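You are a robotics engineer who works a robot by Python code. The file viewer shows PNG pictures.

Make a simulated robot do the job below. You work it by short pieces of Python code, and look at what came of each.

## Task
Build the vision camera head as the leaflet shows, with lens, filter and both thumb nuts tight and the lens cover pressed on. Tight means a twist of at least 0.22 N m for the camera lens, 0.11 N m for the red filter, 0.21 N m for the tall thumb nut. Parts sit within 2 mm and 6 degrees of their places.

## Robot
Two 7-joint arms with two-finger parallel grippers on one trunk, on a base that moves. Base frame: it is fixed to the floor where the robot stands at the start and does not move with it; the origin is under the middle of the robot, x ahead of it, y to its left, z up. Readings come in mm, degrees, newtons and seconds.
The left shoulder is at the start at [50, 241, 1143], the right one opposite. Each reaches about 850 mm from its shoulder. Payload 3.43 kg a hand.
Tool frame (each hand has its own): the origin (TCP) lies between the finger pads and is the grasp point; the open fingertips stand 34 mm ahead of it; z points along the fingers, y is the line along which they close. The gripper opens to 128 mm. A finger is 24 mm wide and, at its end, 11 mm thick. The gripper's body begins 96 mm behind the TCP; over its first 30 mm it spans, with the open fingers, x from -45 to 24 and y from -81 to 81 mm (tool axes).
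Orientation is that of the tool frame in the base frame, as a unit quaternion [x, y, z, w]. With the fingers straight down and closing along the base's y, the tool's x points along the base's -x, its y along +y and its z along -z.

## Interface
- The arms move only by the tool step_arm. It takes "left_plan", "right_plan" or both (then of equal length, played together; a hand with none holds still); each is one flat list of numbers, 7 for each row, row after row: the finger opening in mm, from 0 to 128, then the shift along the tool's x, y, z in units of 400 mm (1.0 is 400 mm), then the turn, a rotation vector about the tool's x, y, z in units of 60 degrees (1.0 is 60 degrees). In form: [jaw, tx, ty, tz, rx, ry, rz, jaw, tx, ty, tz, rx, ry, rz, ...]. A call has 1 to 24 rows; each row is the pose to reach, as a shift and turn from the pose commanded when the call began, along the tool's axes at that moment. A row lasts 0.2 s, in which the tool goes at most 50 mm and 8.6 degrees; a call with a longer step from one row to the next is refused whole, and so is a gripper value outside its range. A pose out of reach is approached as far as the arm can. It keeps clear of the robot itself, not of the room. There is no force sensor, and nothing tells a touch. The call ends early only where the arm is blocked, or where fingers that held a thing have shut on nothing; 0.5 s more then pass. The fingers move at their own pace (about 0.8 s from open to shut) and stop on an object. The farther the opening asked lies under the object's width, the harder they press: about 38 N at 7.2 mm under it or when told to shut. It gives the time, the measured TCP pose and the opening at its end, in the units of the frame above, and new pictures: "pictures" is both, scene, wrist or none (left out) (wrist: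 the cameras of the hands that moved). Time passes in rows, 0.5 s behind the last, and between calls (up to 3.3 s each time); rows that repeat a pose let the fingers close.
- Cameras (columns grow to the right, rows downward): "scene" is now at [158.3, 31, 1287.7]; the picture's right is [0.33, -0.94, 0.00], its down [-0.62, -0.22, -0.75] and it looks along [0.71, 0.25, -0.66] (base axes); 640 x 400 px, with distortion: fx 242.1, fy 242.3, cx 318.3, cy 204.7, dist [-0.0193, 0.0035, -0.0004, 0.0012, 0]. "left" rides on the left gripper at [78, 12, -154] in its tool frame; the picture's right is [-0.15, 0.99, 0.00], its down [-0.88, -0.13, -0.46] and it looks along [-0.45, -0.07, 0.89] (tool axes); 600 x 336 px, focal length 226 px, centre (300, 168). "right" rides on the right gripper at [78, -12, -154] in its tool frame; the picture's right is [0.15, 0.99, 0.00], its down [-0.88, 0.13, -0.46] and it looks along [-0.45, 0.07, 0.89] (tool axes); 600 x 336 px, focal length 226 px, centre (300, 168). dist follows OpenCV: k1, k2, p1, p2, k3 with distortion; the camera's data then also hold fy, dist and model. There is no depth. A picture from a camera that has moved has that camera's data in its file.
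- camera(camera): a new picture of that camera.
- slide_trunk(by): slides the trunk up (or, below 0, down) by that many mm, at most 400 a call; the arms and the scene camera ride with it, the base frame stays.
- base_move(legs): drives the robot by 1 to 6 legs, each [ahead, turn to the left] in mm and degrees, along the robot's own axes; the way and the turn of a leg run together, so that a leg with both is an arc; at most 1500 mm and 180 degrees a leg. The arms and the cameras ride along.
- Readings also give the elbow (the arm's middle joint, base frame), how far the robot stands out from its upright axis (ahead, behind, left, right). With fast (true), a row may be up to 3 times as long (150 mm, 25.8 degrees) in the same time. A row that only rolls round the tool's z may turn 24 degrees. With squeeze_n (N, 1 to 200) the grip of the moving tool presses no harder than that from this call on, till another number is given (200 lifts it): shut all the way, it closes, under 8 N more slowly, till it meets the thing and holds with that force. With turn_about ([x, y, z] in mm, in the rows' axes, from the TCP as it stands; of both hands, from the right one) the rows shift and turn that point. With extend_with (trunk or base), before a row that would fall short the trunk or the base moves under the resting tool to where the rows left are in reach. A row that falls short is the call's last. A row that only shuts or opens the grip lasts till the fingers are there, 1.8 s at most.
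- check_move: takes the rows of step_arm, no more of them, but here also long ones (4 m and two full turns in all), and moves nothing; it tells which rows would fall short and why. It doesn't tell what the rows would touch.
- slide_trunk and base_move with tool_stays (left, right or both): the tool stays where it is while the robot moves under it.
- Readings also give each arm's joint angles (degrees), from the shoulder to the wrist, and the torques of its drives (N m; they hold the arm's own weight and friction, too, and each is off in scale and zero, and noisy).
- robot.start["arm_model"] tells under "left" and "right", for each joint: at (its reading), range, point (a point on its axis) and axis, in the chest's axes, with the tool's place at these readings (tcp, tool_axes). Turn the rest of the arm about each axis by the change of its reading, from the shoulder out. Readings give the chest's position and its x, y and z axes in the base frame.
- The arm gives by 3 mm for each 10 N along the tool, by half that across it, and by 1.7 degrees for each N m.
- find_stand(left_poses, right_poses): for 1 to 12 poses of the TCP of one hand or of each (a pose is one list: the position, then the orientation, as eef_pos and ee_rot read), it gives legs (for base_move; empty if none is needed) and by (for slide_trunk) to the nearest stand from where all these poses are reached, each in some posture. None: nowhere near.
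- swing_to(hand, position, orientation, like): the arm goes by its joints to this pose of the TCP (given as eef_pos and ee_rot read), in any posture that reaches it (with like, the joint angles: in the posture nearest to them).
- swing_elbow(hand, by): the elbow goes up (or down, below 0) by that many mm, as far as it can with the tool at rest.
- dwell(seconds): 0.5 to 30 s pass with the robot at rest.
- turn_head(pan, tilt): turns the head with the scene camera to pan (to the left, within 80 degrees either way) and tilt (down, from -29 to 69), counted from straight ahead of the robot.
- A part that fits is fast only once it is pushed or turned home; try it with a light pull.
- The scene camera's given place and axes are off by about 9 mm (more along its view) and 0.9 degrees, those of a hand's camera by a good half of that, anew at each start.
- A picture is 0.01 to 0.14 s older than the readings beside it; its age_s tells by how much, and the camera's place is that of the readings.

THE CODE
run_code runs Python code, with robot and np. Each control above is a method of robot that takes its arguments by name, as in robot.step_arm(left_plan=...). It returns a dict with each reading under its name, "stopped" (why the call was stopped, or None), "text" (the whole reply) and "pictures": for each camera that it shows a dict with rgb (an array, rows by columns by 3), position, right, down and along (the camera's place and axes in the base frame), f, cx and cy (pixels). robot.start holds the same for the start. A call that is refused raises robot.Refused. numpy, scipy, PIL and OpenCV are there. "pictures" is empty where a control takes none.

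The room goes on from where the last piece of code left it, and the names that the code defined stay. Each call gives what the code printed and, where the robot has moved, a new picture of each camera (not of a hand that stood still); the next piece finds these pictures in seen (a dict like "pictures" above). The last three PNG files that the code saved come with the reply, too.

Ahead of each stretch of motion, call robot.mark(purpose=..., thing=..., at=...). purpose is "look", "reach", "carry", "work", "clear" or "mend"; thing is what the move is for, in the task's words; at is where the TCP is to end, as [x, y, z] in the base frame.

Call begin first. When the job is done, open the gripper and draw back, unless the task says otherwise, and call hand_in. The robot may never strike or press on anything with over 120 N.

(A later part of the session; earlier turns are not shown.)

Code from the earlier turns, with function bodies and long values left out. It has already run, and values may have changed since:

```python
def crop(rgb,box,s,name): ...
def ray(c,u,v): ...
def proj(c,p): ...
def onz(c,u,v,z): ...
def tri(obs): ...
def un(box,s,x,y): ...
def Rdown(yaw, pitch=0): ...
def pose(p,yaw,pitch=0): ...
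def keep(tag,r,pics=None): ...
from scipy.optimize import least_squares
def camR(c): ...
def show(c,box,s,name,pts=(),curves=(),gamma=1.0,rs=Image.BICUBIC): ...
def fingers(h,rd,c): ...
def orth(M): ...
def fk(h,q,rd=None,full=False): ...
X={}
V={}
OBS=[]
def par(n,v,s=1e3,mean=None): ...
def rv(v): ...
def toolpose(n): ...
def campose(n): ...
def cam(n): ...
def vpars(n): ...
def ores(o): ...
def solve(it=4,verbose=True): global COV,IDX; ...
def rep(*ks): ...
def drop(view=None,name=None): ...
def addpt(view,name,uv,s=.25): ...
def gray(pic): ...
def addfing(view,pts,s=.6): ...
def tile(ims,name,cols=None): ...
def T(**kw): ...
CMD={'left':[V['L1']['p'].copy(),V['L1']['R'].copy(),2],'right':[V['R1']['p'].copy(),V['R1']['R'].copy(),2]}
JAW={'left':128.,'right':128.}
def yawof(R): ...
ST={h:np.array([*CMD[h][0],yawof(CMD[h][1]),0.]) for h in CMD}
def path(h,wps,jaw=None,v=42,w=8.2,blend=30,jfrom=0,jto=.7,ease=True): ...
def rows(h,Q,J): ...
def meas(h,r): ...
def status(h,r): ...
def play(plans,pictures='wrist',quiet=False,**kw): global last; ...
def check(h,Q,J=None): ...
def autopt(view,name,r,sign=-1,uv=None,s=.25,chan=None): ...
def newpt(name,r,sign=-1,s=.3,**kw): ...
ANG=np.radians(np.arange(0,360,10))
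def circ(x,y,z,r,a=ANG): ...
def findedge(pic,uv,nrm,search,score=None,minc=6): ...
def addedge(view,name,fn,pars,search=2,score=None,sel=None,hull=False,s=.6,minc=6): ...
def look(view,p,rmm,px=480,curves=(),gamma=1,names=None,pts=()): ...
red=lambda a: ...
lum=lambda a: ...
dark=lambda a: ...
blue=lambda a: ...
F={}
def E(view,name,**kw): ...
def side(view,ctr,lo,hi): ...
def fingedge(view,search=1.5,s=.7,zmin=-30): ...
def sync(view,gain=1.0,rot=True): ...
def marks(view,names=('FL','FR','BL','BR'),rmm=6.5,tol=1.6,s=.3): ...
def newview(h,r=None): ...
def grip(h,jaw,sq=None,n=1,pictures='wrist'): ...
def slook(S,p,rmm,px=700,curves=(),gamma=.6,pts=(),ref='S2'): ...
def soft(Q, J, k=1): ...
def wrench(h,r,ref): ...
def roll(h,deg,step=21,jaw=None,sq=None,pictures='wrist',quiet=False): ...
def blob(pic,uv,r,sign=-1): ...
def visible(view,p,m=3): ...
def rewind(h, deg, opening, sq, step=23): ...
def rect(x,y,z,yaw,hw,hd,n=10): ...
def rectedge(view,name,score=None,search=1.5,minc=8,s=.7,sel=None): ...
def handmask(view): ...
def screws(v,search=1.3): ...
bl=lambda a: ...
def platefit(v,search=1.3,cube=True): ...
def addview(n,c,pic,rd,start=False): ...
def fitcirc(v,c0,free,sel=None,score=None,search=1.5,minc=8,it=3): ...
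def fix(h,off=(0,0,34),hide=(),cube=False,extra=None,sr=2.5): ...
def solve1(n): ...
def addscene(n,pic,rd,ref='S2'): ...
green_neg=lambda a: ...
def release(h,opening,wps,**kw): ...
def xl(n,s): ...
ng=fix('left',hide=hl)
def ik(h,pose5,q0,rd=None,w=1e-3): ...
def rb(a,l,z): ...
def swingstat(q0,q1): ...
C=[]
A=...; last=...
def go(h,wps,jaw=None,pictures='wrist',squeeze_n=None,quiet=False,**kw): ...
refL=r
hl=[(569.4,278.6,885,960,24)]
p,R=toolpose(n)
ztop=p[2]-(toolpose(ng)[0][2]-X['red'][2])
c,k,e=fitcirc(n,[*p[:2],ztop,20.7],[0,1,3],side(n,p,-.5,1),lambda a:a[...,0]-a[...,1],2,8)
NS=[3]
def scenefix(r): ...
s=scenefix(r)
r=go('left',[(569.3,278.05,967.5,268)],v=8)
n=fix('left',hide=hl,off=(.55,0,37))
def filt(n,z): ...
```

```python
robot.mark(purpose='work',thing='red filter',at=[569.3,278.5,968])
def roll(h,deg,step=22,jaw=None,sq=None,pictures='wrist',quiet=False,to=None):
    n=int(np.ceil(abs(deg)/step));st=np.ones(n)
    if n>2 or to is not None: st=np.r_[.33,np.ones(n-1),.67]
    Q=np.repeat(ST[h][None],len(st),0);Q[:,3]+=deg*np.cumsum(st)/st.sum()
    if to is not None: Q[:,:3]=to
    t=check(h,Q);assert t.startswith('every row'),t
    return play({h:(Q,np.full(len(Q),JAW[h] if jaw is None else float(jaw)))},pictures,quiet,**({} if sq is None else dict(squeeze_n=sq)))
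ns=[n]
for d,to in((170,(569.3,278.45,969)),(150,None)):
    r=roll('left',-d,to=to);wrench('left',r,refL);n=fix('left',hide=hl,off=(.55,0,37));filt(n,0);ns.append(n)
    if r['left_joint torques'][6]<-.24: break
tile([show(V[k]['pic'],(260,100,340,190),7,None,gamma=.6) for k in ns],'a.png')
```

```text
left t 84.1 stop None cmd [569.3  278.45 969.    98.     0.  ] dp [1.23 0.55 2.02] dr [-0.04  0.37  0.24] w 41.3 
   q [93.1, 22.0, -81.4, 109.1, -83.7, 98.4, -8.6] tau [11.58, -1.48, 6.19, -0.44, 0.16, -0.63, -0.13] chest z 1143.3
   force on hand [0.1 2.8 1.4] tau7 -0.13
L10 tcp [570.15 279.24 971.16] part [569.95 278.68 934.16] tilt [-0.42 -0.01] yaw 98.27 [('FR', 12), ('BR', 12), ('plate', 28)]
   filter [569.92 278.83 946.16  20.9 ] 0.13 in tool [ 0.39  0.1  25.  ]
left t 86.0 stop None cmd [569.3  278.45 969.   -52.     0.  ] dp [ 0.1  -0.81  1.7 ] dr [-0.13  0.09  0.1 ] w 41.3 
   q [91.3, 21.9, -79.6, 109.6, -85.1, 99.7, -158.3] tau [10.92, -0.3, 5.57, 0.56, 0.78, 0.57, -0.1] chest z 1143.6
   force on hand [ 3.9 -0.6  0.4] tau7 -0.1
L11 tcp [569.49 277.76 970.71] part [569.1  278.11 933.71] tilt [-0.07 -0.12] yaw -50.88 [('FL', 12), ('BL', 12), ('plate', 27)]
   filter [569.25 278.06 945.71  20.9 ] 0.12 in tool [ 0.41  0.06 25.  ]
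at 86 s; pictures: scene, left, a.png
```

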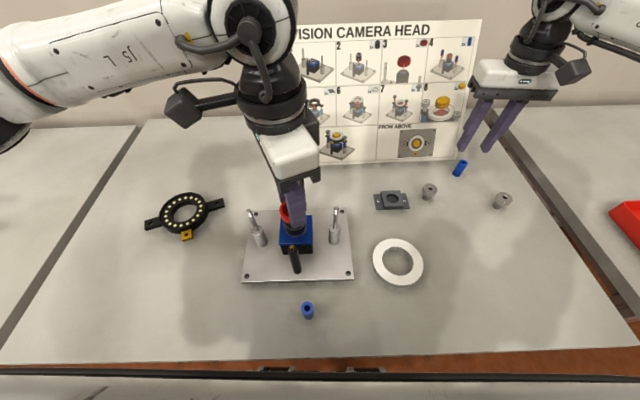

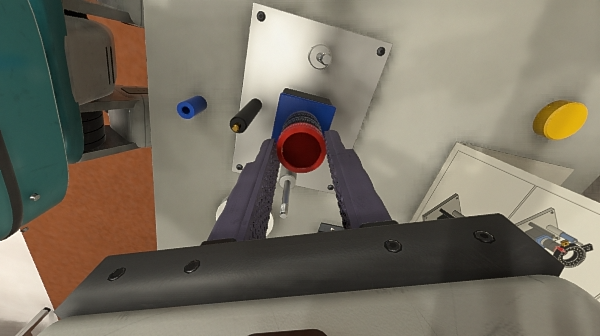

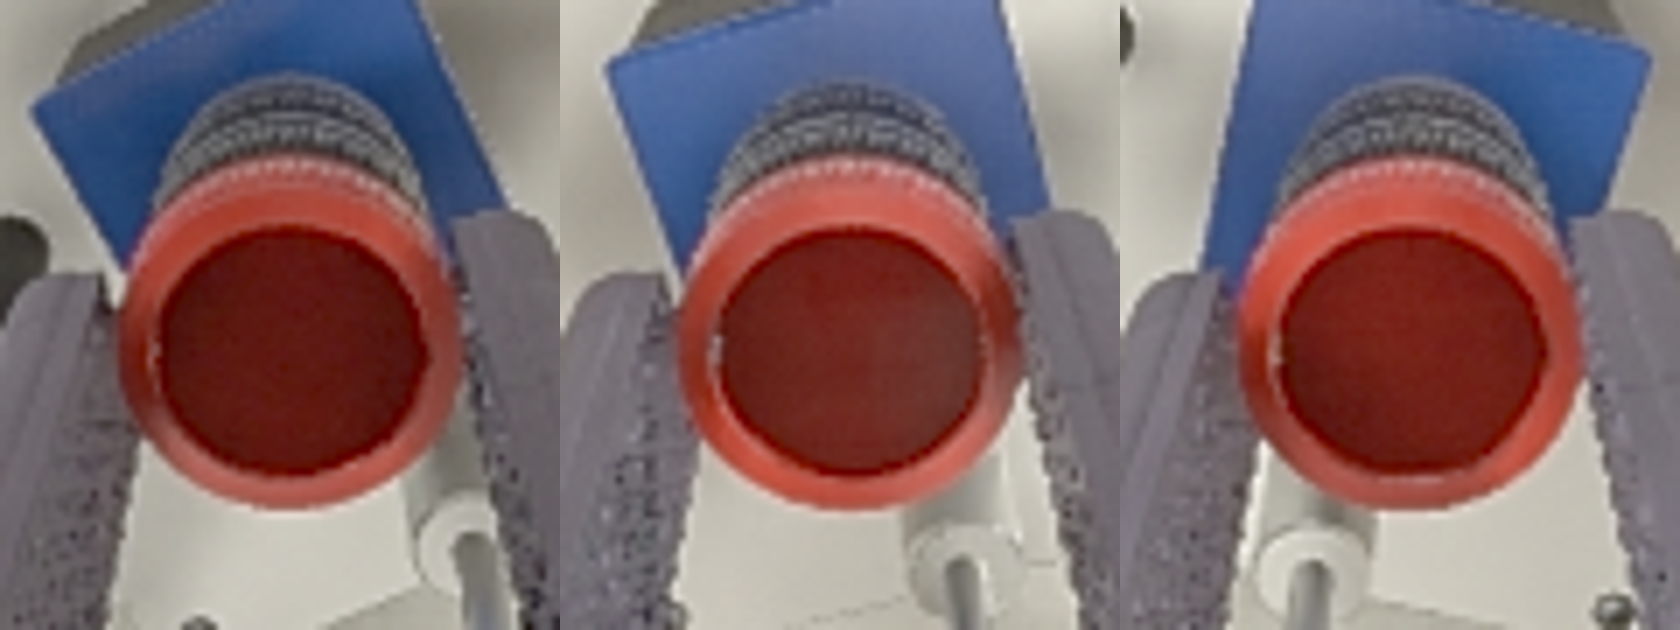

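```python
def stroke(h,opening,sq,wlo,whi,limit,ref,hide,parts=(160,160),dz=0,after=None,back=None):
    sg=1 if h=='right' else -1;z0=-.03 if h=='right' else -.07
    ST[h][2]-=dz
    r=rewind(h,sum(parts) if back is None else back,opening,sq);wrench(h,r,ref);ns=[fix(h,hide=hide)]
    if after: after(ns[-1])
    assert wlo<r[h+'_width']<whi
    for d in parts:
        r=roll(h,-d);wrench(h,r,ref);ns.append(fix(h,hide=hide));tw=sg*(r[h+'_joint torques'][6]-z0);print('   TWIST %.2f'%tw)
        if after: after(ns[-1])
        if tw>limit: return True,ns
    return False,ns
tight,ns=stroke('left',50,10,39,44,.13,refL,hl,after=lambda n:filt(n,0))
print(tight)
tile([show(V[k]['pic'],(260,100,340,190),7,None,gamma=.6) for k in ns],'a.png')
```

```text
left t 91.3 stop None cmd [569.3  278.45 969.   268.     0.  ] dp [-0.03  1.07  1.99] dr [-0.3   0.27  0.5 ] w 41.2 
   q [106.3, 22.6, -95.5, 109.4, -75.3, 85.6, 159.4] tau [11.53, -0.14, 5.74, -1.22, 0.06, -0.03, -0.07] chest z 1143.6
   force on hand [-0.6  0.1  1.6] tau7 -0.07
L12 tcp [569.46 278.86 971.22] part [569.32 278.62 937.22] tilt [-0.25 -0.41] yaw -91.57 [('FL', 12), ('FR', 12), ('BL', 12), ('BR', 12), ('plate', 30)]
   filter [569.52 278.67 946.22  20.9 ] 0.11 in tool [-0.    0.16 25.  ]
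left t 93.5 stop None cmd [569.3  278.45 969.   108.     0.  ] dp [0.63 0.46 2.06] dr [-0.41 -0.13 -0.05] w 41.2 
   q [97.1, 22.8, -85.8, 109.8, -81.5, 94.0, 0.9] tau [10.73, 0.27, 4.98, 0.37, 0.69, 0.39, -0.11] chest z 1143.6
   force on hand [ 2.9 -0.8  2.2] tau7 -0.11
L13 tcp [569.31 279.07 970.77] part [569.34 278.85 936.78] tilt [ 0.04 -0.37] yaw 108.36 [('FR', 12), ('BR', 12), ('plate', 26)]
   TWIST 0.04
   filter [569.26 278.93 945.77  20.9 ] 0.13 in tool [-0.04  0.06 25.  ]
left t 95.7 stop None cmd [569.3  278.45 969.   -52.     0.  ] dp [-0.15  0.07  1.59] dr [0.14 0.07 0.13] w 41.3 
   q [91.6, 21.8, -79.9, 109.5, -84.9, 99.6, -158.1] tau [10.99, -0.75, 5.62, 0.57, 0.61, 0.37, -0.12] chest z 1143.1
   force on hand [3.3 0.1 0.8] tau7 -0.12
L14 tcp [569.19 278.11 970.4 ] part [569.16 278.16 936.4 ] tilt [-0.06  0.08] yaw -50.54 [('FL', 12), ('BL', 12), ('plate', 26)]
   TWIST 0.05
   filter [569.12 278.33 945.4   20.9 ] 0.13 in tool [ 0.17  0.08 25.  ]
False
at 96 s; pictures: scene, a.png
```

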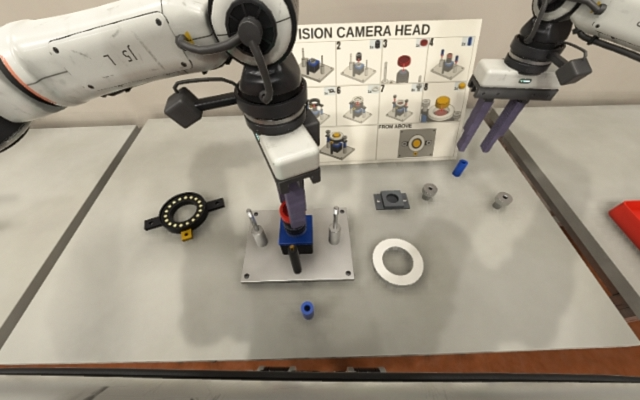

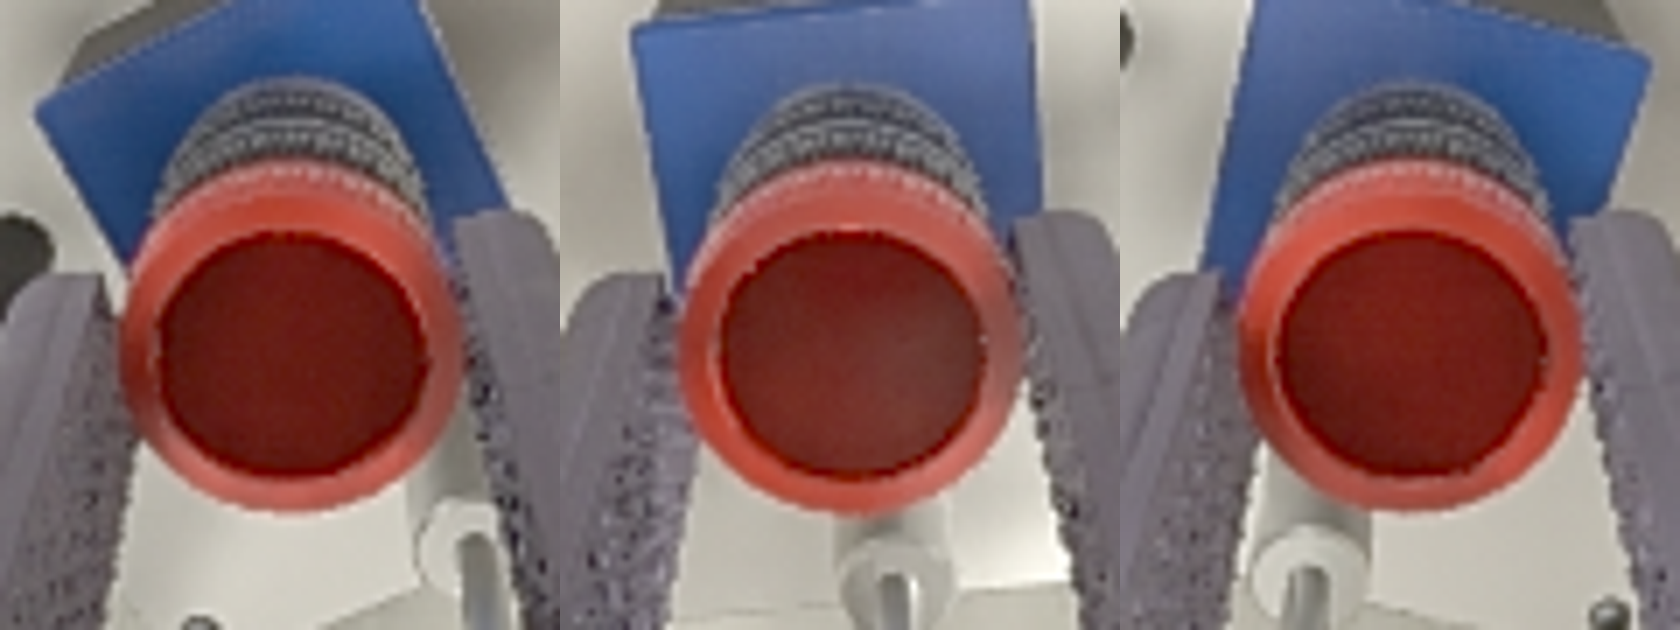

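```python
for k in range(2):
    tight,ns=stroke('left',50,10,39,44,.13,refL,hl,parts=(110,105,105),dz=.9,after=lambda n:filt(n,0))
    if tight: break
print(tight)
tile([show(V[k]['pic'],(260,100,340,190),6,None,gamma=.6) for k in ns],'a.png')
```

```text
left t 101.0 stop None cmd [569.3  278.45 968.1  268.     0.  ] dp [-0.65  0.11  1.91] dr [-0.3   0.02  0.12] w 41.3 
   q [105.0, 22.8, -94.4, 109.8, -76.4, 86.5, 159.6] tau [11.27, -0.37, 5.7, -0.63, 0.76, 0.06, -0.12] chest z 1143.6
   force on hand [1.7 0.4 1. ] tau7 -0.12
L15 tcp [569.09 278.76 969.87] part [569.1  278.59 935.87] tilt [ 0.03 -0.29] yaw -91.93 [('FL', 12), ('FR', 12), ('BL', 12), ('BR', 12), ('plate', 31)]
   filter [569.2  277.98 944.87  20.9 ] 0.13 in tool [-0.65  0.12 25.  ]
left t 102.6 stop None cmd [569.3  278.45 968.1  158.     0.  ] dp [-0.19  0.24  1.28] dr [0.04 0.28 0.1 ] w 41.2 
   q [98.7, 22.5, -87.8, 109.3, -80.4, 92.6, 50.7] tau [11.37, -0.8, 5.56, 0.08, 0.73, 0.15, -0.06] chest z 1143.1
   force on hand [2.6 0.4 0.9] tau7 -0.06
L16 tcp [569.89 278.65 969.43] part [569.79 278.67 935.43] tilt [-0.16  0.04] yaw 158.84 [('FL', 12), ('FR', 12), ('BL', 12), ('BR', 12), ('plate', 27)]
   TWIST -0.01
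   filter [569.1  278.91 944.43  20.9 ] 0.13 in tool [-0.76  0.03 25.  ]
left t 104.2 stop None cmd [569.3  278.45 968.1   53.     0.  ] dp [-0.94 -0.64  1.41] dr [-0.35 -0.05  0.31] w 41.2 
   q [94.6, 22.6, -83.3, 109.8, -83.0, 96.1, -53.5] tau [11.87, 0.38, 6.13, -0.14, 0.29, 0.57, -0.13] chest z 1142.9
   force on hand [ 1.9 -1.4 -1.1] tau7 -0.13
L17 tcp [569.15 278.46 969.38] part [569.23 278.3  935.38] tilt [ 0.14 -0.27] yaw 53.95 [('FL', 12), ('FR', 12), ('BR', 12), ('plate', 28)]
   TWIST 0.06
   filter [569.54 278.65 944.38  20.9 ] 0.12 in tool [-0.44 -0.09 25.  ]
left t 105.8 stop None cmd [569.3  278.45 968.1  -52.     0.  ] dp [-0.19 -0.25  1.44] dr [0.01 0.16 0.19] w 41.2 
   q [91.8, 21.9, -80.4, 109.6, -84.8, 99.2, -158.2] tau [12.04, -0.53, 6.6, 0.4, 0.59, 0.19, -0.12] chest z 1143.2
   force on hand [ 2.9  0.4 -2.2] tau7 -0.12
L18 tcp [569.1  278.36 969.22] part [569.01 278.37 935.22] tilt [-0.16  0.01] yaw -50.72 [('FL', 12), ('BL', 12), ('plate', 27)]
   TWIST 0.05
   filter [569.35 278.02 944.22  20.9 ] 0.12 in tool [-0.47  0.02 25.  ]
left t 111.3 stop None cmd [569.3  278.45 967.2  268.     0.  ] dp [0.   0.01 1.88] dr [-0.32  0.06  0.35] w 41.3 
   q [104.7, 22.8, -94.1, 109.8, -76.6, 86.7, 159.9] tau [11.32, -0.46, 5.68, -0.39, 0.69, 0.04, -0.08] chest z 1142.7
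   force on hand [1.8 0.5 1.1] tau7 -0.08
L19 tcp [569.31 278.68 968.69] part [569.28 278.5  934.69] tilt [-0.06 -0.3 ] yaw -91.68 [('FL', 12), ('FR', 12), ('BL', 12), ('BR', 12), ('plate', 29)]
   filter [569.35 277.77 943.69  20.9 ] 0.14 in tool [-0.78  0.08 25.  ]
left t 112.9 stop None cmd [569.3  278.45 967.2  158.     0.  ] dp [-0.22 -0.08  1.36] dr [ 0.14 -0.15  0.28] w 41.5 
   q [98.6, 22.5, -87.9, 109.8, -80.8, 92.5, 51.3] tau [11.21, -0.18, 6.09, -0.33, 0.37, -0.24, -0.19] chest z 1142.8
   force on hand [0.9 1.1 1.1] tau7 -0.19
L20 tcp [568.58 278.74 968.43] part [568.64 278.85 934.43] tilt [0.1  0.19] yaw 158.82 [('FL', 12), ('FR', 12), ('BL', 12), ('BR', 11), ('plate', 27)]
   TWIST 0.12
   filter [568.72 278.87 943.43  20.9 ] 0.13 in tool [ 0.07 -0.09 25.  ]
left t 114.5 stop None cmd [569.3  278.45 967.2   53.     0.  ] dp [ 0.92 -0.68  1.67] dr [-0.21  0.07  0.48] w 41.6 
   q [94.6, 22.4, -83.5, 109.6, -83.1, 96.2, -53.3] tau [12.05, -1.02, 5.54, 0.17, 0.28, -0.1, -0.33] chest z 1142.6
   force on hand [1.4 0.9 0.9] tau7 -0.33
L21 tcp [569.76 278.5  968.74] part [569.68 278.42 934.74] tilt [-0.13 -0.13] yaw 53.97 [('FL', 12), ('FR', 12), ('BR', 12), ('plate', 29)]
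   TWIST 0.26
   filter [569.97 278.62 943.74  20.9 ] 0.12 in tool [-0.31 -0.11 25.  ]
True
at 115 s; pictures: scene, left, a.png
```

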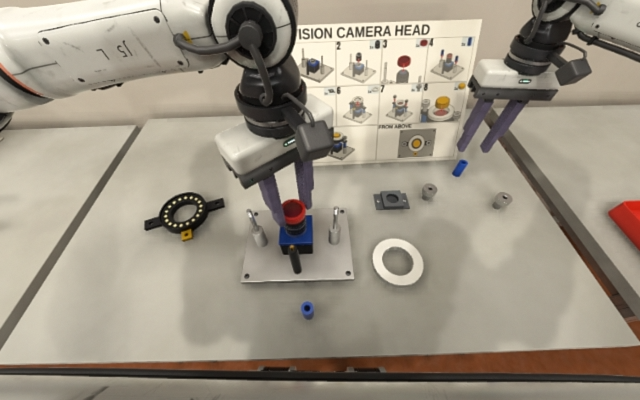

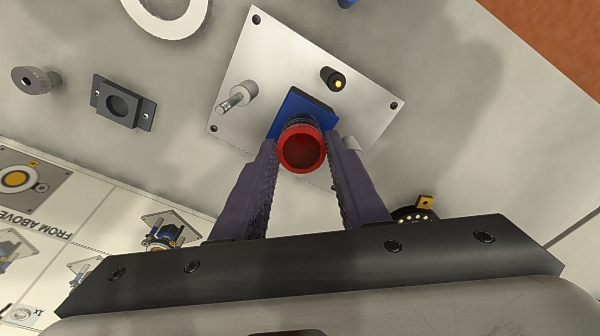

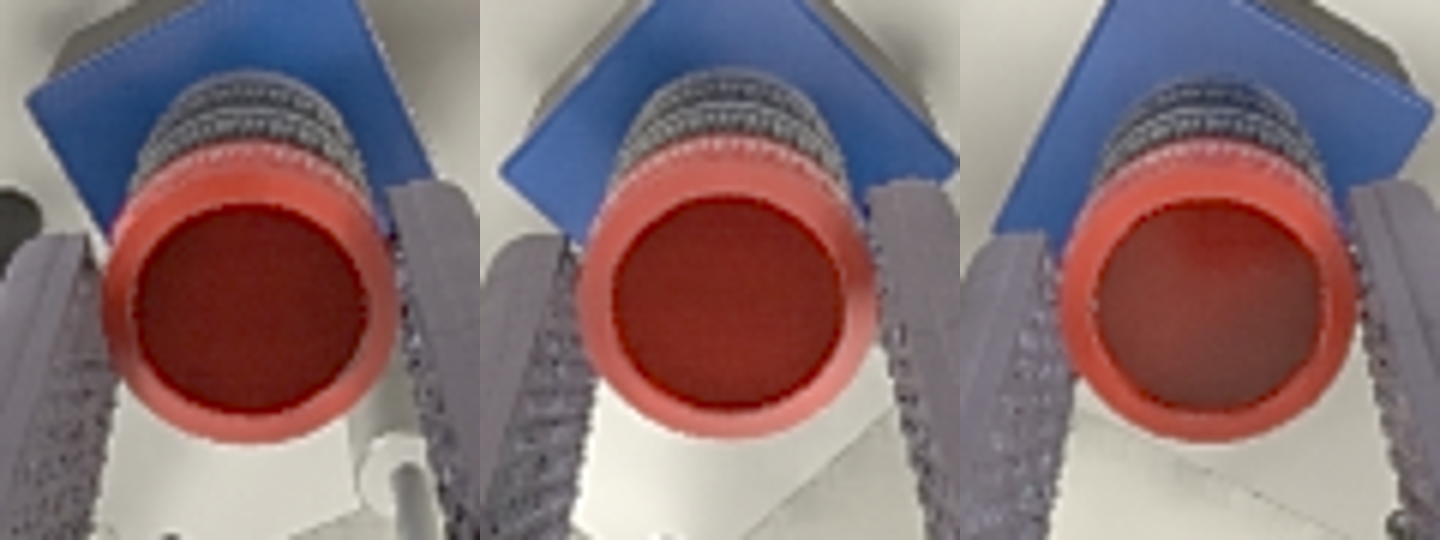

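```python
solve(2,False);rep('he_left','he_right','plate','fing')
def pl(u,v,z):
    return np.r_[(rv([0,0,X['plate'][3]])@[u,v,0])[:2]+X['plate'][:2],z]
par('postL',pl(0,72,944)[:2]);par('postR',pl(0,-72,944)[:2]);par('post',[944,4,878,10.5])
for k in'LR':
    F['ptop'+k]=((lambda k=k:circ(*X['post'+k],*X['post'][:2],ANG[::2])),['post'+k,'post'])
    F['psh'+k]=((lambda k=k:circ(*X['post'+k],*X['post'][2:])),['post'+k,'post'])
VL=('R14','R28','R11','L8','L11','L2','R2','R7');VR=('R12','R8','R28','L21','L20','L10','R2','R15')
def pv(v,k): return look(v,[*X['post'+k],915],45,450,curves=[F['ptop'+k][0](),F['psh'+k][0]()])
tile([pv(v,'L') for v in VL]+[pv(v,'R') for v in VR],'a.png',4)
```

```text
he_left [-3.1  -1.18  2.82  0.32 -0.13  0.05] +- [0.26 0.22 0.58 0.04 0.05 0.07]
he_right [-6.91  3.06  8.3   0.27 -0.07 -0.68] +- [0.2  0.16 0.58 0.03 0.04 0.07]
plate [569.2  278.48 830.67  16.4  104.15  79.15] +- [0.08 0.09 0.62 0.05 0.09 0.07]
fing [11.5   0.76 33.82] +- [0.11 0.09 0.56]
at 115 s; pictures: a.png
```

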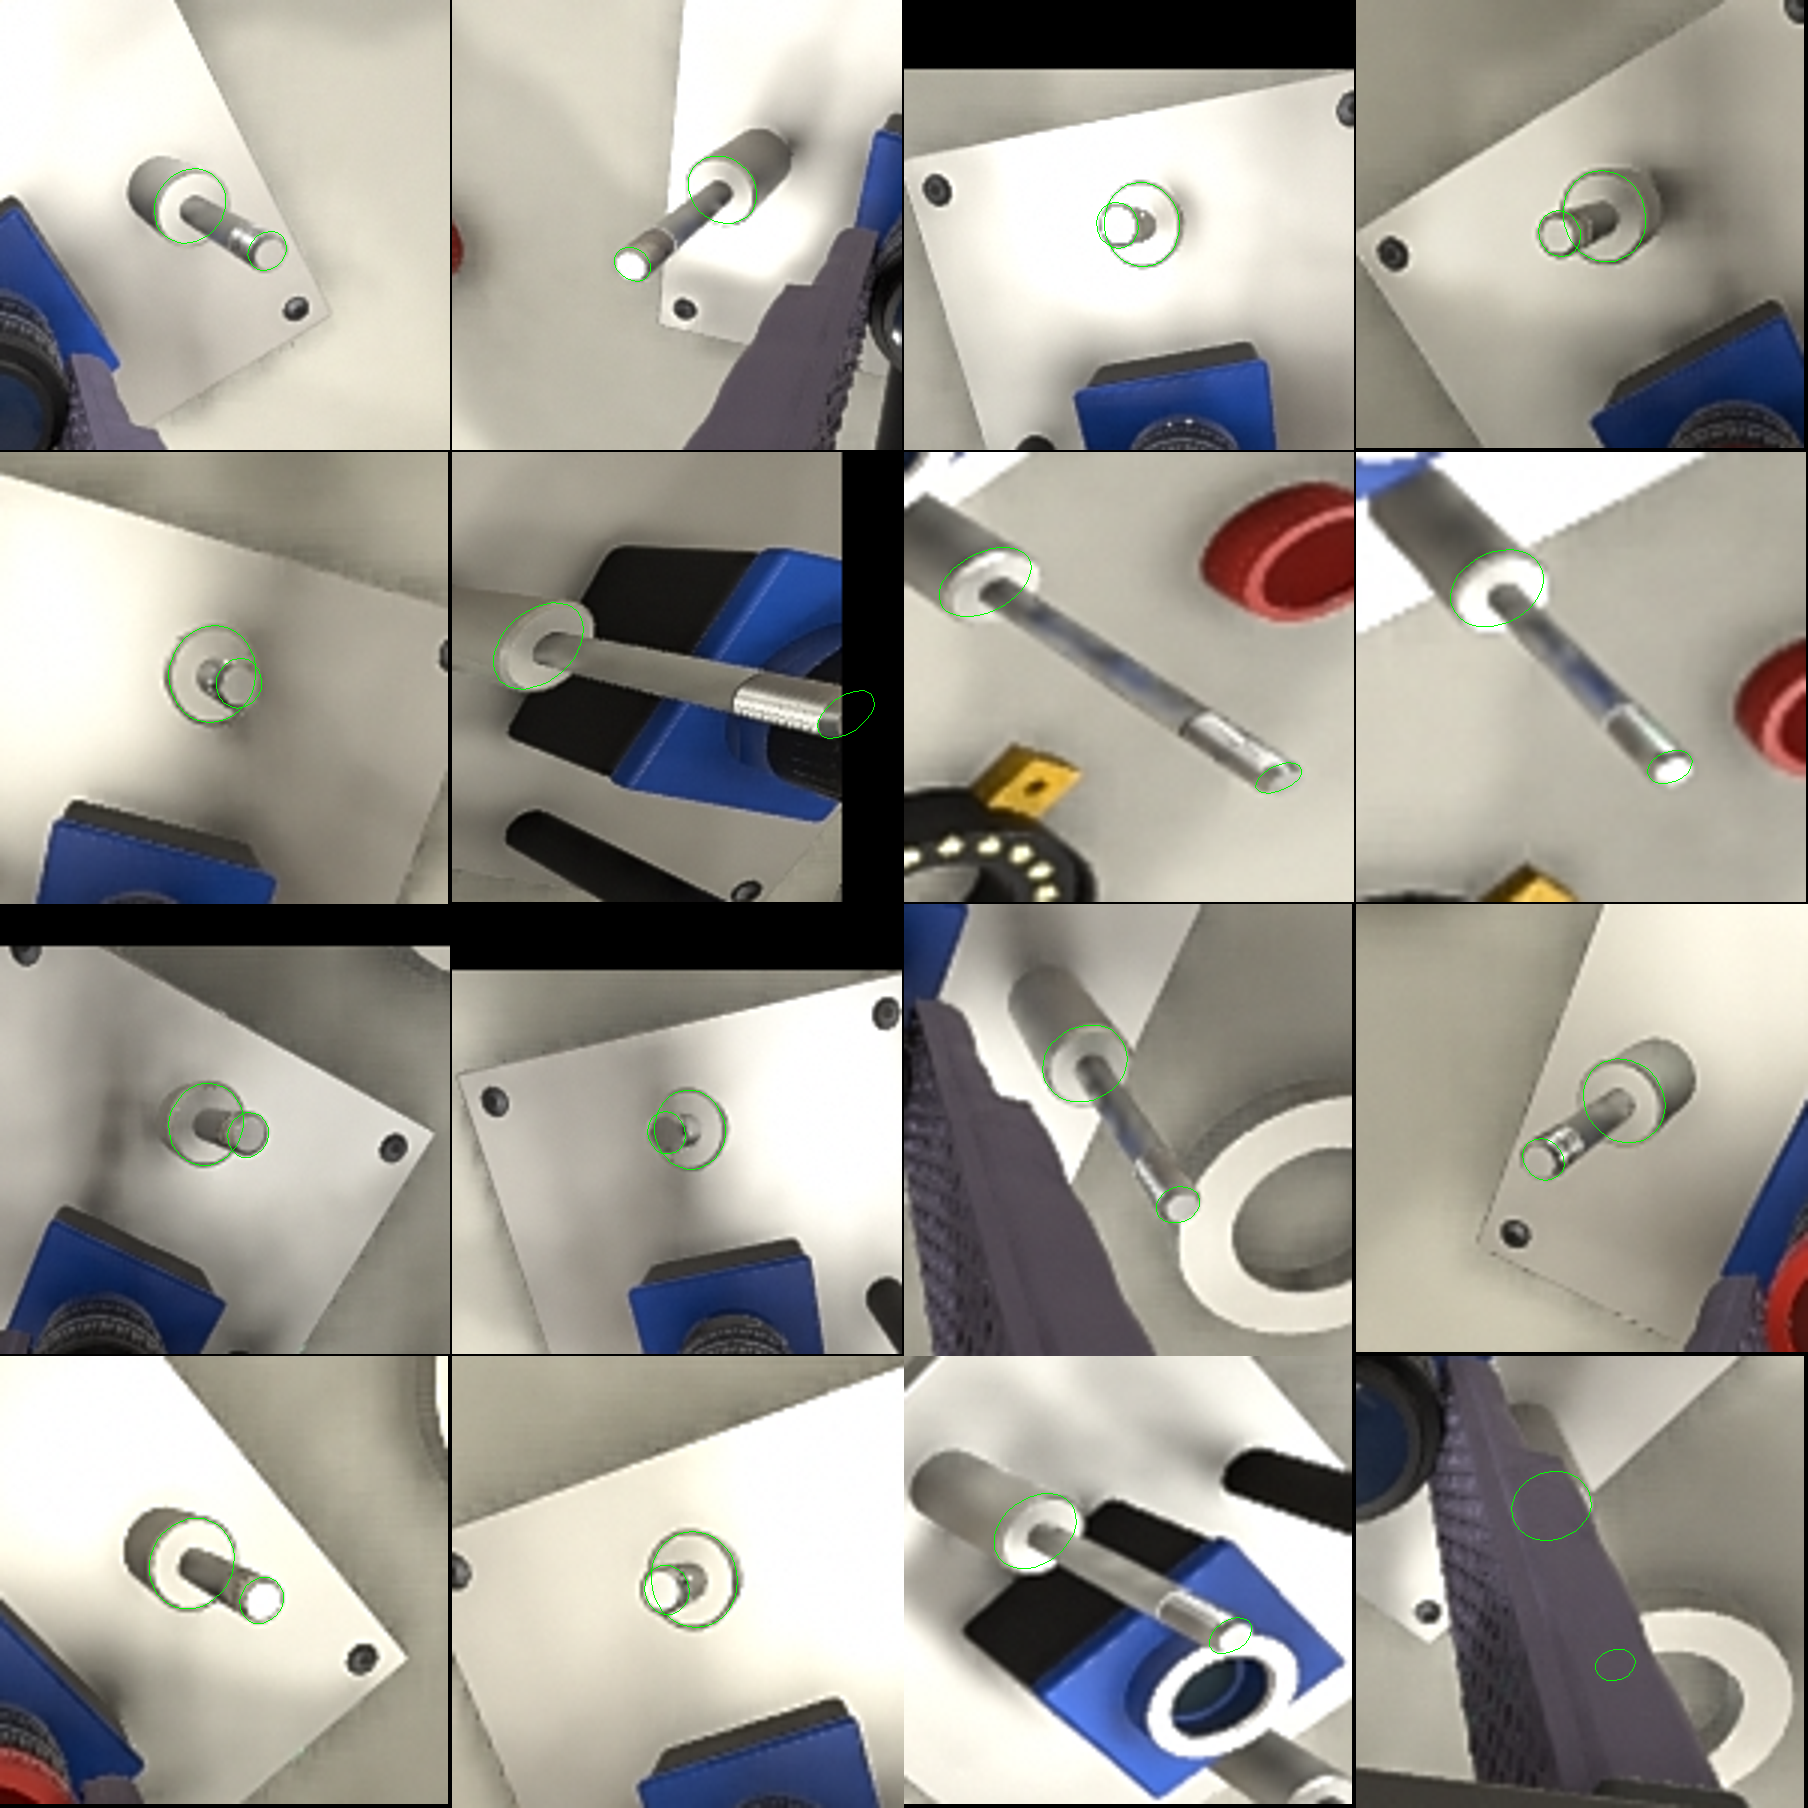

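```python
X['post'][2]=879
par('sp1',X['sp1h'][:2]);par('sp2',X['sp2h'][:2]);par('sp',[859.5,9.5,820,4.8])
for k in('sp1','sp2'):
    F[k]=((lambda k=k:np.vstack([circ(*X[k],*X['sp'][:2]),circ(*X[k],X['sp'][2],X['sp'][1])])),[k,'sp'])
    F[k+'o']=((lambda k=k:circ(*X[k],X['sp'][0],X['sp'][3],ANG[::2])),[k,'sp'])
V1=('R2','R7','R8','R11','R12','R14','R16','R18','L8','L11','L14','S2','S3');V2=('R2','R3','R5','R30','S3','L5')
for sr in(2.5,1.2):
    for k,vs in(('sp1',V1),('sp2',V2)):
        for v in vs:
            drop(v,k+'h');E(v,k,hull=True,score=bl,search=sr,minc=20,s=.8)
            if v[0]!='S' and v!='L5': E(v,k+'o',score=lambda a:-a[...,2],search=sr,minc=15,s=.8)
    solve(1,False)
rep('sp1','sp2','sp');print(toolpose('R30')[0],X['v_R30'])
tile([look(v,[*X[k],842],28,450,curves=np.split(F[k][0](),2)+[F[k+'o'][0]()]) for k,v in(('sp1','R2'),('sp1','R8'),('sp1','R14'),('sp1','L11'),('sp2','R2'),('sp2','R3'),('sp2','R30'),('sp2','S3'))],'a.png',4)
Q,J=path('left',[(569.3,278.5,1015,65),(*X['sp1'],1005,180),(*X['sp1'],910,190)],36,w=19,blend=40)
print(len(Q),check('left',Q,J))
Q2=np.vstack([Q,[[*X['sp1'],870,190,0],[*X['sp1'],1020,190,0],[500,330,1020,190,0],[*X['postL'],1020,190,0],[*X['postL'],930,190,0]]]);print(check('left',Q2))
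```

```text
sp1 [446.24 221.84] +- [0.14 0.13]
sp2 [852.16 -44.72] +- [0.35 0.28]
sp [858.9    9.99 819.78   4.44] +- [0.61 0.05 0.64 0.06]
[851.33 -43.4  936.19] [-0.48 -0.03 -0.13  0.    0.05 -0.01]
11 every row is in reach
every row is in reach
at 115 s; pictures: scene, a.png
```

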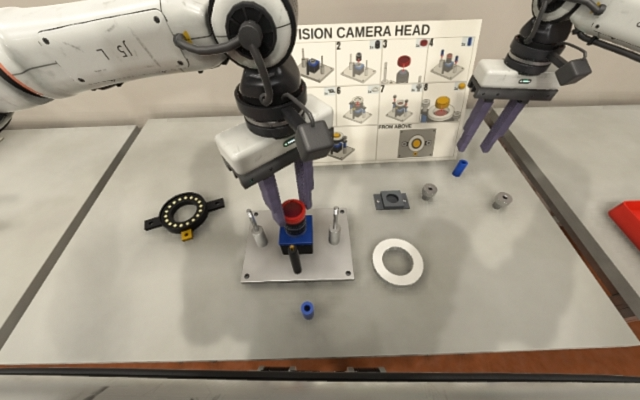

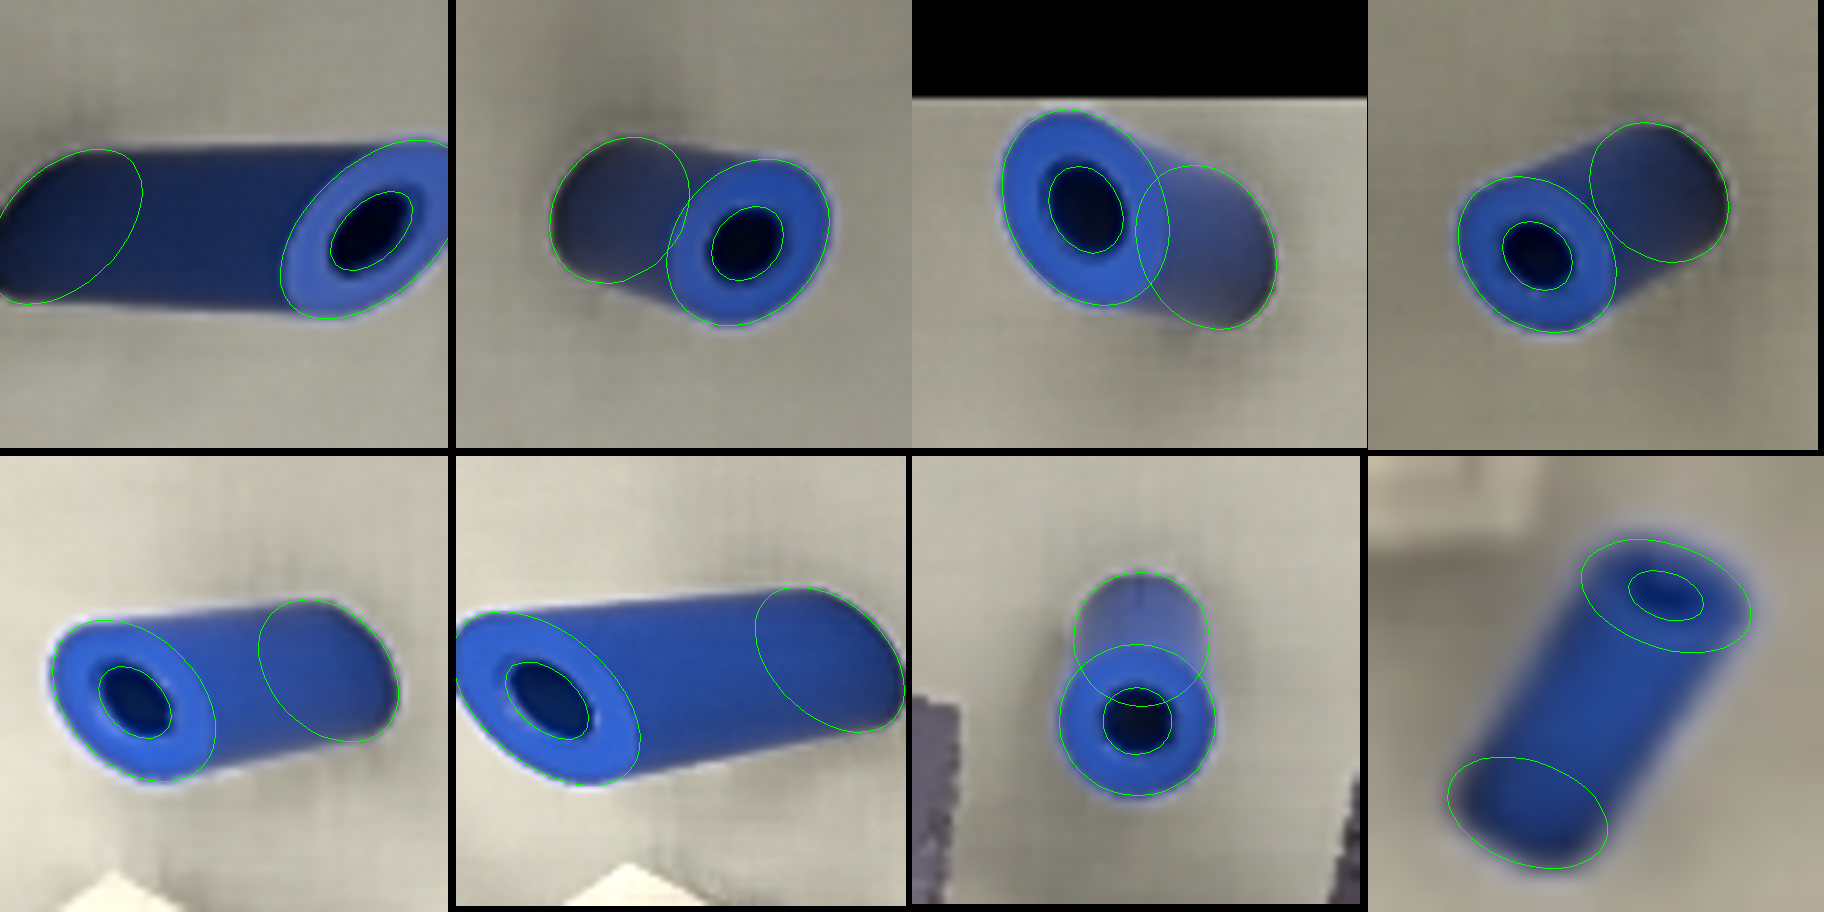

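```python
robot.mark(purpose='clear',thing='red filter',at=[569.3,278.5,1000])
r=grip('left',52,pictures=None)
CMD['left'][0][2]+=1.5;ST['left'][2]+=1.5;sync('R30',.7)
QL,JL=soft(*path('left',[(569.3,278.5,1015,62),(*X['sp1'],1005,175),(*X['sp1'],905,190),(*X['sp1'],872,190)],36,w=19,blend=40,jfrom=.35,v=36))
QR,JR=soft(*path('right',[(*X['sp2'],872,10)],36,v=20))
k=len(QL)-len(QR);QR=np.vstack([np.repeat(ST['right'][None],k,0),QR]);JR=np.r_[[40]*k,JR]
print(check('left',QL,JL),check('right',QR,JR))
robot.mark(purpose='reach',thing='spacers',at=[*X['sp1'],872])
r=play({'left':(QL,JL),'right':(QR,JR)},'wrist',fast=True)
hl=[(569.2,278.5,885,943,23)]
def xs(k):
    def f(n,s): E(n,k,hull=True,score=bl,search=s,minc=20,s=.8);E(n,k+'o',score=lambda a:-a[...,2],search=s,minc=15,s=.8)
    return f
nl=fix('left',hide=hl,extra=xs('sp1'),off=(0,0,24));nr=fix('right',extra=xs('sp2'),off=(0,0,24));print(X['sp1'],X['sp2'])
```

```text
left t 115.1 stop None cmd [569.3  278.45 967.2   53.     0.  ] dp [0.2  0.05 1.7 ] dr [0.   0.   0.23] w 51.6 
   q [94.6, 22.4, -83.5, 109.7, -83.1, 96.2, -53.3] tau [11.59, 0.26, 5.93, -0.37, 0.02, -0.08, -0.12] chest z 1142.6
every row is in reach every row is in reach
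left t 118.2 stop None cmd [446.24 221.84 872.   190.     0.  ] dp [-0.64 -0.53  1.06] dr [-0.2   0.38  0.42] w 36.6 
   q [102.0, 11.1, -106.5, 129.7, -89.4, 71.5, 112.5] tau [9.86, 0.16, 4.84, 0.13, -0.1, -0.08, -0.04] chest z 1143.2
right t 118.2 stop None cmd [852.16 -44.72 872.    10.     0.  ] dp [ 2.14  2.63 -0.17] dr [ 0.11 -0.16 -0.12] w 35.9 
   q [88.3, 43.9, -93.9, 67.8, -89.3, 84.6, -151.5] tau [15.63, 0.58, 5.37, 0.06, 0.01, 0.11, 0.0] chest z 1143.2
L22 tcp [445.7  221.09 872.47] part [445.54 221.   848.47] tilt [-0.4  -0.21] yaw -169.90 [('FL', 12), ('FR', 12), ('plate', 17), ('sp1', 31), ('sp1o', 16)]
R31 tcp [854.49 -43.   871.79] part [854.55 -42.96 847.79] tilt [0.15 0.09] yaw 9.91 [('sp2', 37), ('sp2o', 18)]
[446.24 221.84] [852.16 -44.72]
at 118 s; pictures: scene, right, left
```

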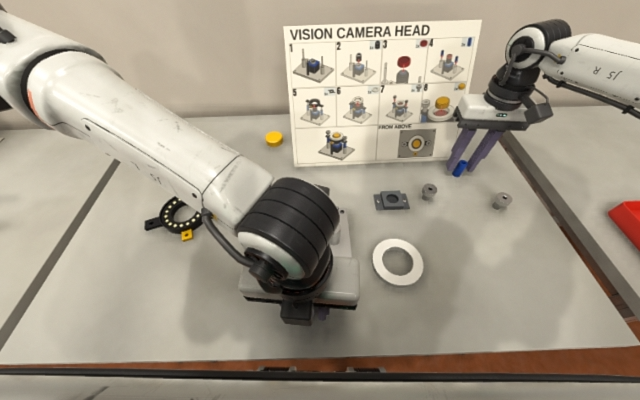

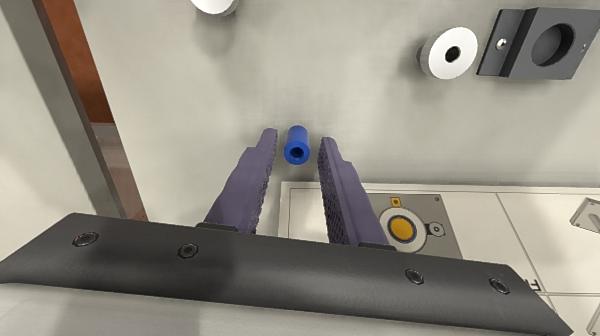

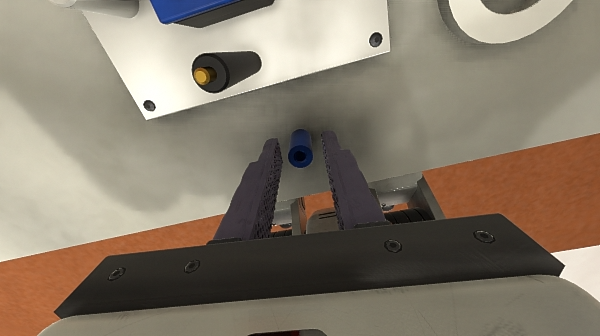

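```python
sync(nl,.8);sync(nr,.9)
def here(h,xy,n=3):
    Q=np.repeat(ST[h][None],n,0);Q[:,:2]=xy;return Q,np.r_[JAW[h],np.zeros(n-1)]
r=play({'left':here('left',X['sp1']),'right':here('right',X['sp2'])},'wrist',squeeze_n=15)
gl=fix('left',hide=hl);gr=fix('right')
assert 17<r['left_width']<22 and 17<r['right_width']<22
robot.mark(purpose='carry',thing='spacer',at=[*X['postL'],932])
QL,JL=soft(*path('left',[(*X['sp1'],915,190),(455,275,1015,190),(*X['postL'],1030,190),(*X['postL'],1003,190)],blend=35,v=38))
QR,JR=soft(*path('right',[(*X['sp2'],915,12),(790,10,1015,30)],blend=35,v=25))
print(check('left',QL,JL),check('right',QR,JR))
r=play({'left':(QL,JL),'right':(QR,JR)},'both');refL=r
n=fix('left',hide=hl,off=(0,0,52));s=scenefix(r)
def inhand_sp(n,g):
    # spacer pose in the tool frame: x, y of its top and bottom
    p,R=toolpose(n);c=cam(n);zt=toolpose(g)[0][2]-X['sp'][0];zb=zt+39.1;x=np.zeros(4)
    def pts(x): return np.vstack([circ(x[0],x[1],zt,10),circ(x[2],x[3],zb,10),circ(x[0],x[1],zt,4.44)])@R.T+p
    for it in range(3):
        uv=proj(c,pts(x));U=uv.reshape(3,-1,2);tg=(np.roll(U,-1,1)-np.roll(U,1,1));nr=np.stack([tg[...,1],-tg[...,0]],-1);nr/=np.linalg.norm(nr,axis=-1)[...,None]
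        nr*=np.sign(((U-U.mean(1,keepdims=True))*nr).sum(-1))[...,None];cs=np.cos(ANG)
        e0,k0=findedge(V[n]['pic'],U[0],nr[0],1.5,bl,15);e1,k1=findedge(V[n]['pic'],U[1],nr[1],1.5,bl,15);e2,k2=findedge(V[n]['pic'],U[2],nr[2],1.5,lambda a:-a[...,2],10)
        ok=np.r_[k0&(cs<-.4),k1&(cs>.3),k2];e=np.vstack([e0,e1,e2]);N=nr.reshape(-1,2)
        so=least_squares(lambda x:((proj(c,pts(x))-e)*N).sum(1)[ok],x,loss='soft_l1',f_scale=.25);x=so.x
    print('spacer in tool: top',x[:2],'bottom',x[2:],'z',zt,zb,'res',np.median(np.abs(so.fun)).round(2),'bottom at',p+R@[x[2],x[3],zb])
    return x,zb,np.split(pts(x),3)
x,zb,cv=inhand_sp(n,gl);print(X['postL'])
tile([look(n,[*X['postL'],960],40,800,curves=cv+[F['ptopL'][0](),F['pshL'][0]()],gamma=.6),look(s,[*X['postL'],960],40,800,curves=cv+[F['ptopL'][0]()],gamma=.6)],'a.png')
```

```text
left t 119.9 stop None cmd [446.24 221.84 872.   190.     0.  ] dp [ 0.38 -0.12  0.27] dr [ 0.01 -0.12  0.33] w 19.3 
   q [102.2, 11.0, -106.6, 130.1, -90.0, 71.5, 113.0] tau [9.63, 0.14, 4.93, -0.15, 0.01, -0.05, -0.08] chest z 1143.2
right t 119.9 stop None cmd [852.16 -44.72 872.    10.     0.  ] dp [ 0.55 -0.82  0.62] dr [-0.1   0.17 -0.09] w 19.1 
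   q [88.3, 44.5, -93.9, 68.3, -89.2, 84.9, -151.5] tau [15.79, 0.88, 5.43, -0.22, 0.04, 0.14, -0.04] chest z 1143.2
L23 tcp [446.21 221.89 872.16] part [446.28 221.9  838.16] tilt [0.11 0.02] yaw -169.92 [('FL', 12), ('FR', 12), ('plate', 18)]
R32 tcp [852.71 -45.54 872.62] part [852.61 -45.6  838.62] tilt [-0.17 -0.1 ] yaw 9.91 []
every row is in reach every row is in reach
left t 122.4 stop None cmd [ 548.88  347.55 1003.    190.      0.  ] dp [-0.86  0.48  1.39] dr [ 0.08 -0.16  0.3 ] w 19.3 
   q [110.1, 36.1, -93.4, 116.0, -72.0, 90.5, 75.2] tau [10.78, -1.1, 5.55, -1.71, -0.01, -0.13, -0.02] chest z 1142.3
right t 122.4 stop None cmd [ 790.   10. 1015.   30.    0.] dp [-0.94  1.47  0.01] dr [0.04 0.1  0.02] w 19.1 
   q [101.5, 44.3, -87.6, 83.0, -82.8, 101.3, -155.8] tau [14.35, -0.04, 6.05, -0.99, 0.03, 0.1, -0.06] chest z 1142.3
L24 tcp [ 548.02  348.36 1004.66] part [548.16 348.46 952.66] tilt [0.16 0.11] yaw -169.96 [('FR', 12), ('BL', 12), ('BR', 12), ('plate', 33)]
spacer in tool: top [-0.22  0.01] bottom [0.   0.18] z 13.267943412314025 52.36794341231403 res 0.76 bottom at [548.2  348.29 952.29]
[548.88 347.55]
at 122 s; pictures: scene, right, left, a.png
```

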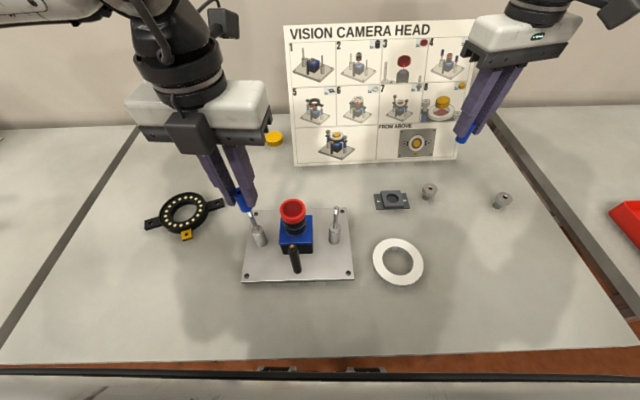

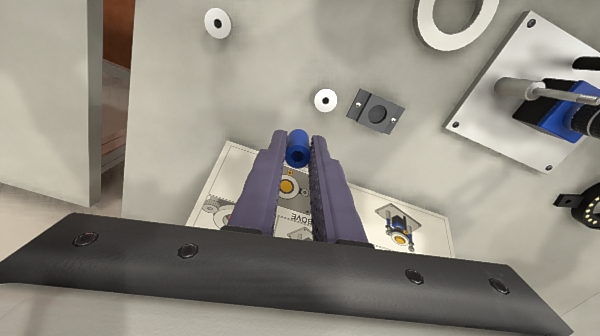

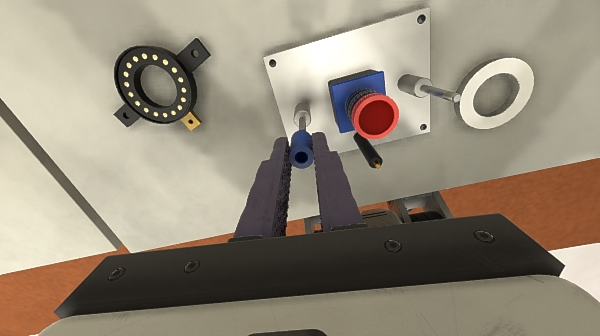

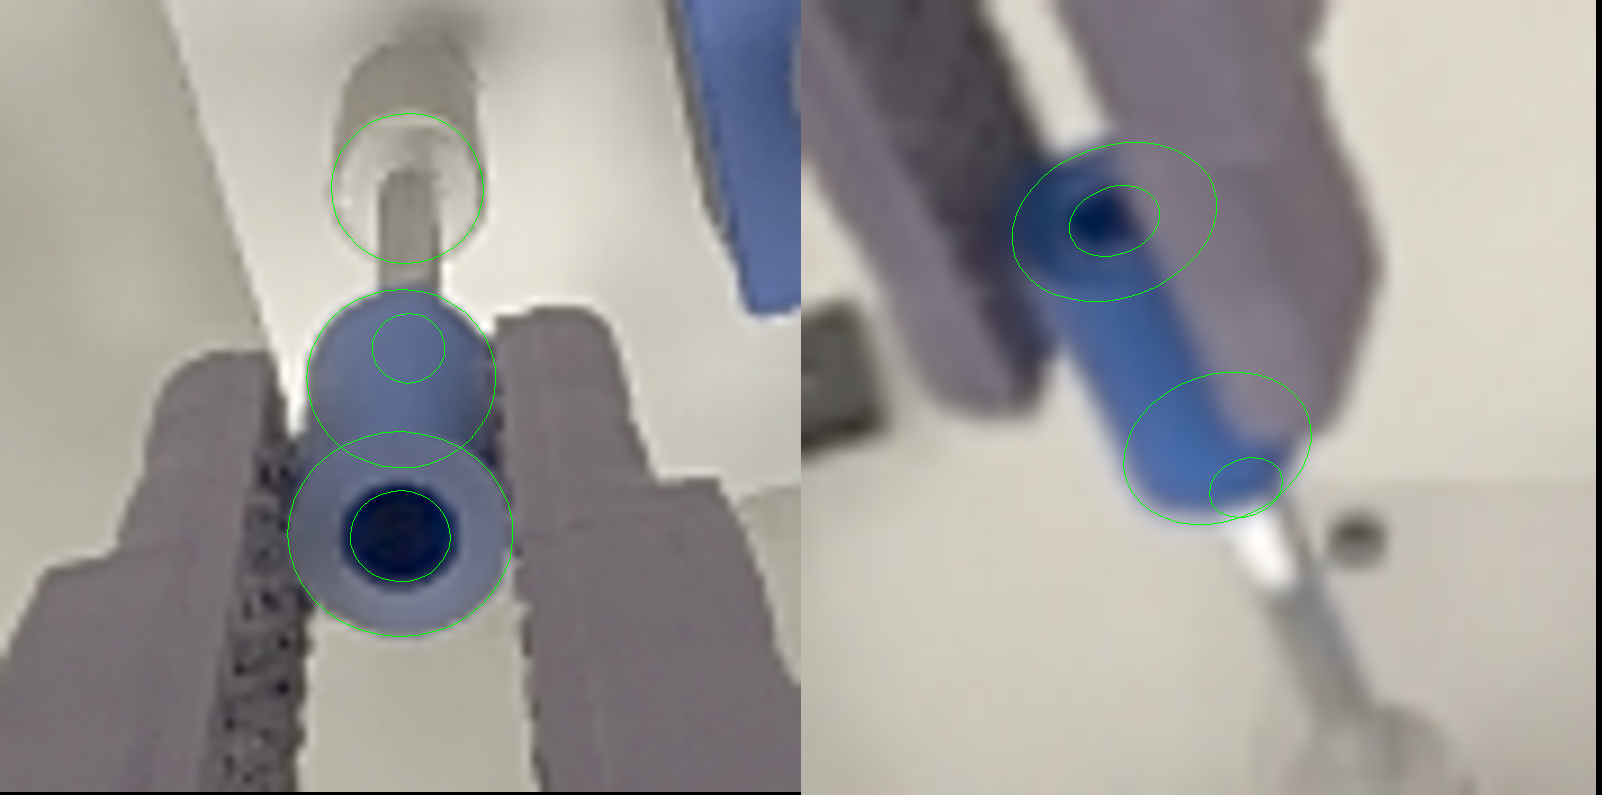

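```python
sync(n,.9)
r=go('left',[(*X['postL'],992,190)],v=8);f=wrench('left',r,refL);n=fix('left',hide=hl,off=(0,0,52.4));x,zb,cv=inhand_sp(n,gl)
if f[2]<4 and toolpose(n)[0][2]<994:
    r=go('left',[(*X['postL'],931,190)],v=18);f=wrench('left',r,refL);n=fix('left',hide=hl,off=(0,0,52.4));x,zb,cv=inhand_sp(n,gl)
look(n,toolpose(n)[0]-[0,0,35],40,800,curves=cv+[F['ptopL'][0](),F['pshL'][0]()],gamma=.6).save('a.png')
```

```text
left t 123.4 stop None cmd [548.88 347.55 992.   190.     0.  ] dp [ 0.51  0.26 -1.09] dr [ 0.11 -0.21  0.3 ] w 19.3 
   q [108.7, 35.9, -94.4, 116.4, -73.7, 89.2, 75.5] tau [10.74, -1.07, 5.53, -1.54, -0.01, -0.07, -0.09] chest z 1142.3
   force on hand [ 0.2 -0.1 -0. ] tau7 -0.09
L25 tcp [548.99 347.67 991.24] part [549.14 347.71 938.84] tilt [0.16 0.05] yaw -169.92 [('FR', 12), ('BL', 12), ('BR', 12), ('plate', 30)]
spacer in tool: top [-0.3  -0.13] bottom [0.01 0.19] z 13.267943412314025 52.36794341231403 res 0.85 bottom at [549.19 347.53 938.88]
left t 124.8 stop None cmd [548.88 347.55 931.   190.     0.  ] dp [-0.27 -0.21  2.52] dr [ 0.1  -0.42  0.24] w 19.3 
   q [102.6, 36.2, -98.6, 118.7, -81.9, 84.1, 77.1] tau [7.93, -1.25, 3.3, -0.29, -0.04, -0.37, -0.04] chest z 1142.9
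   force on hand [0.6 0.9 8.3] tau7 -0.04
L26 tcp [548.28 347.86 933.72] part [548.58 347.99 881.32] tilt [0.33 0.14] yaw -169.93 [('FL', 12), ('FR', 12), ('BL', 12), ('BR', 12), ('plate', 26)]
spacer in tool: top [ 0.17 -0.2 ] bottom [ 0.35 -0.07] z 13.267943412314025 52.36794341231403 res 0.68 bottom at [548.92 348.12 881.36]
at 125 s; pictures: scene, left, a.png
```

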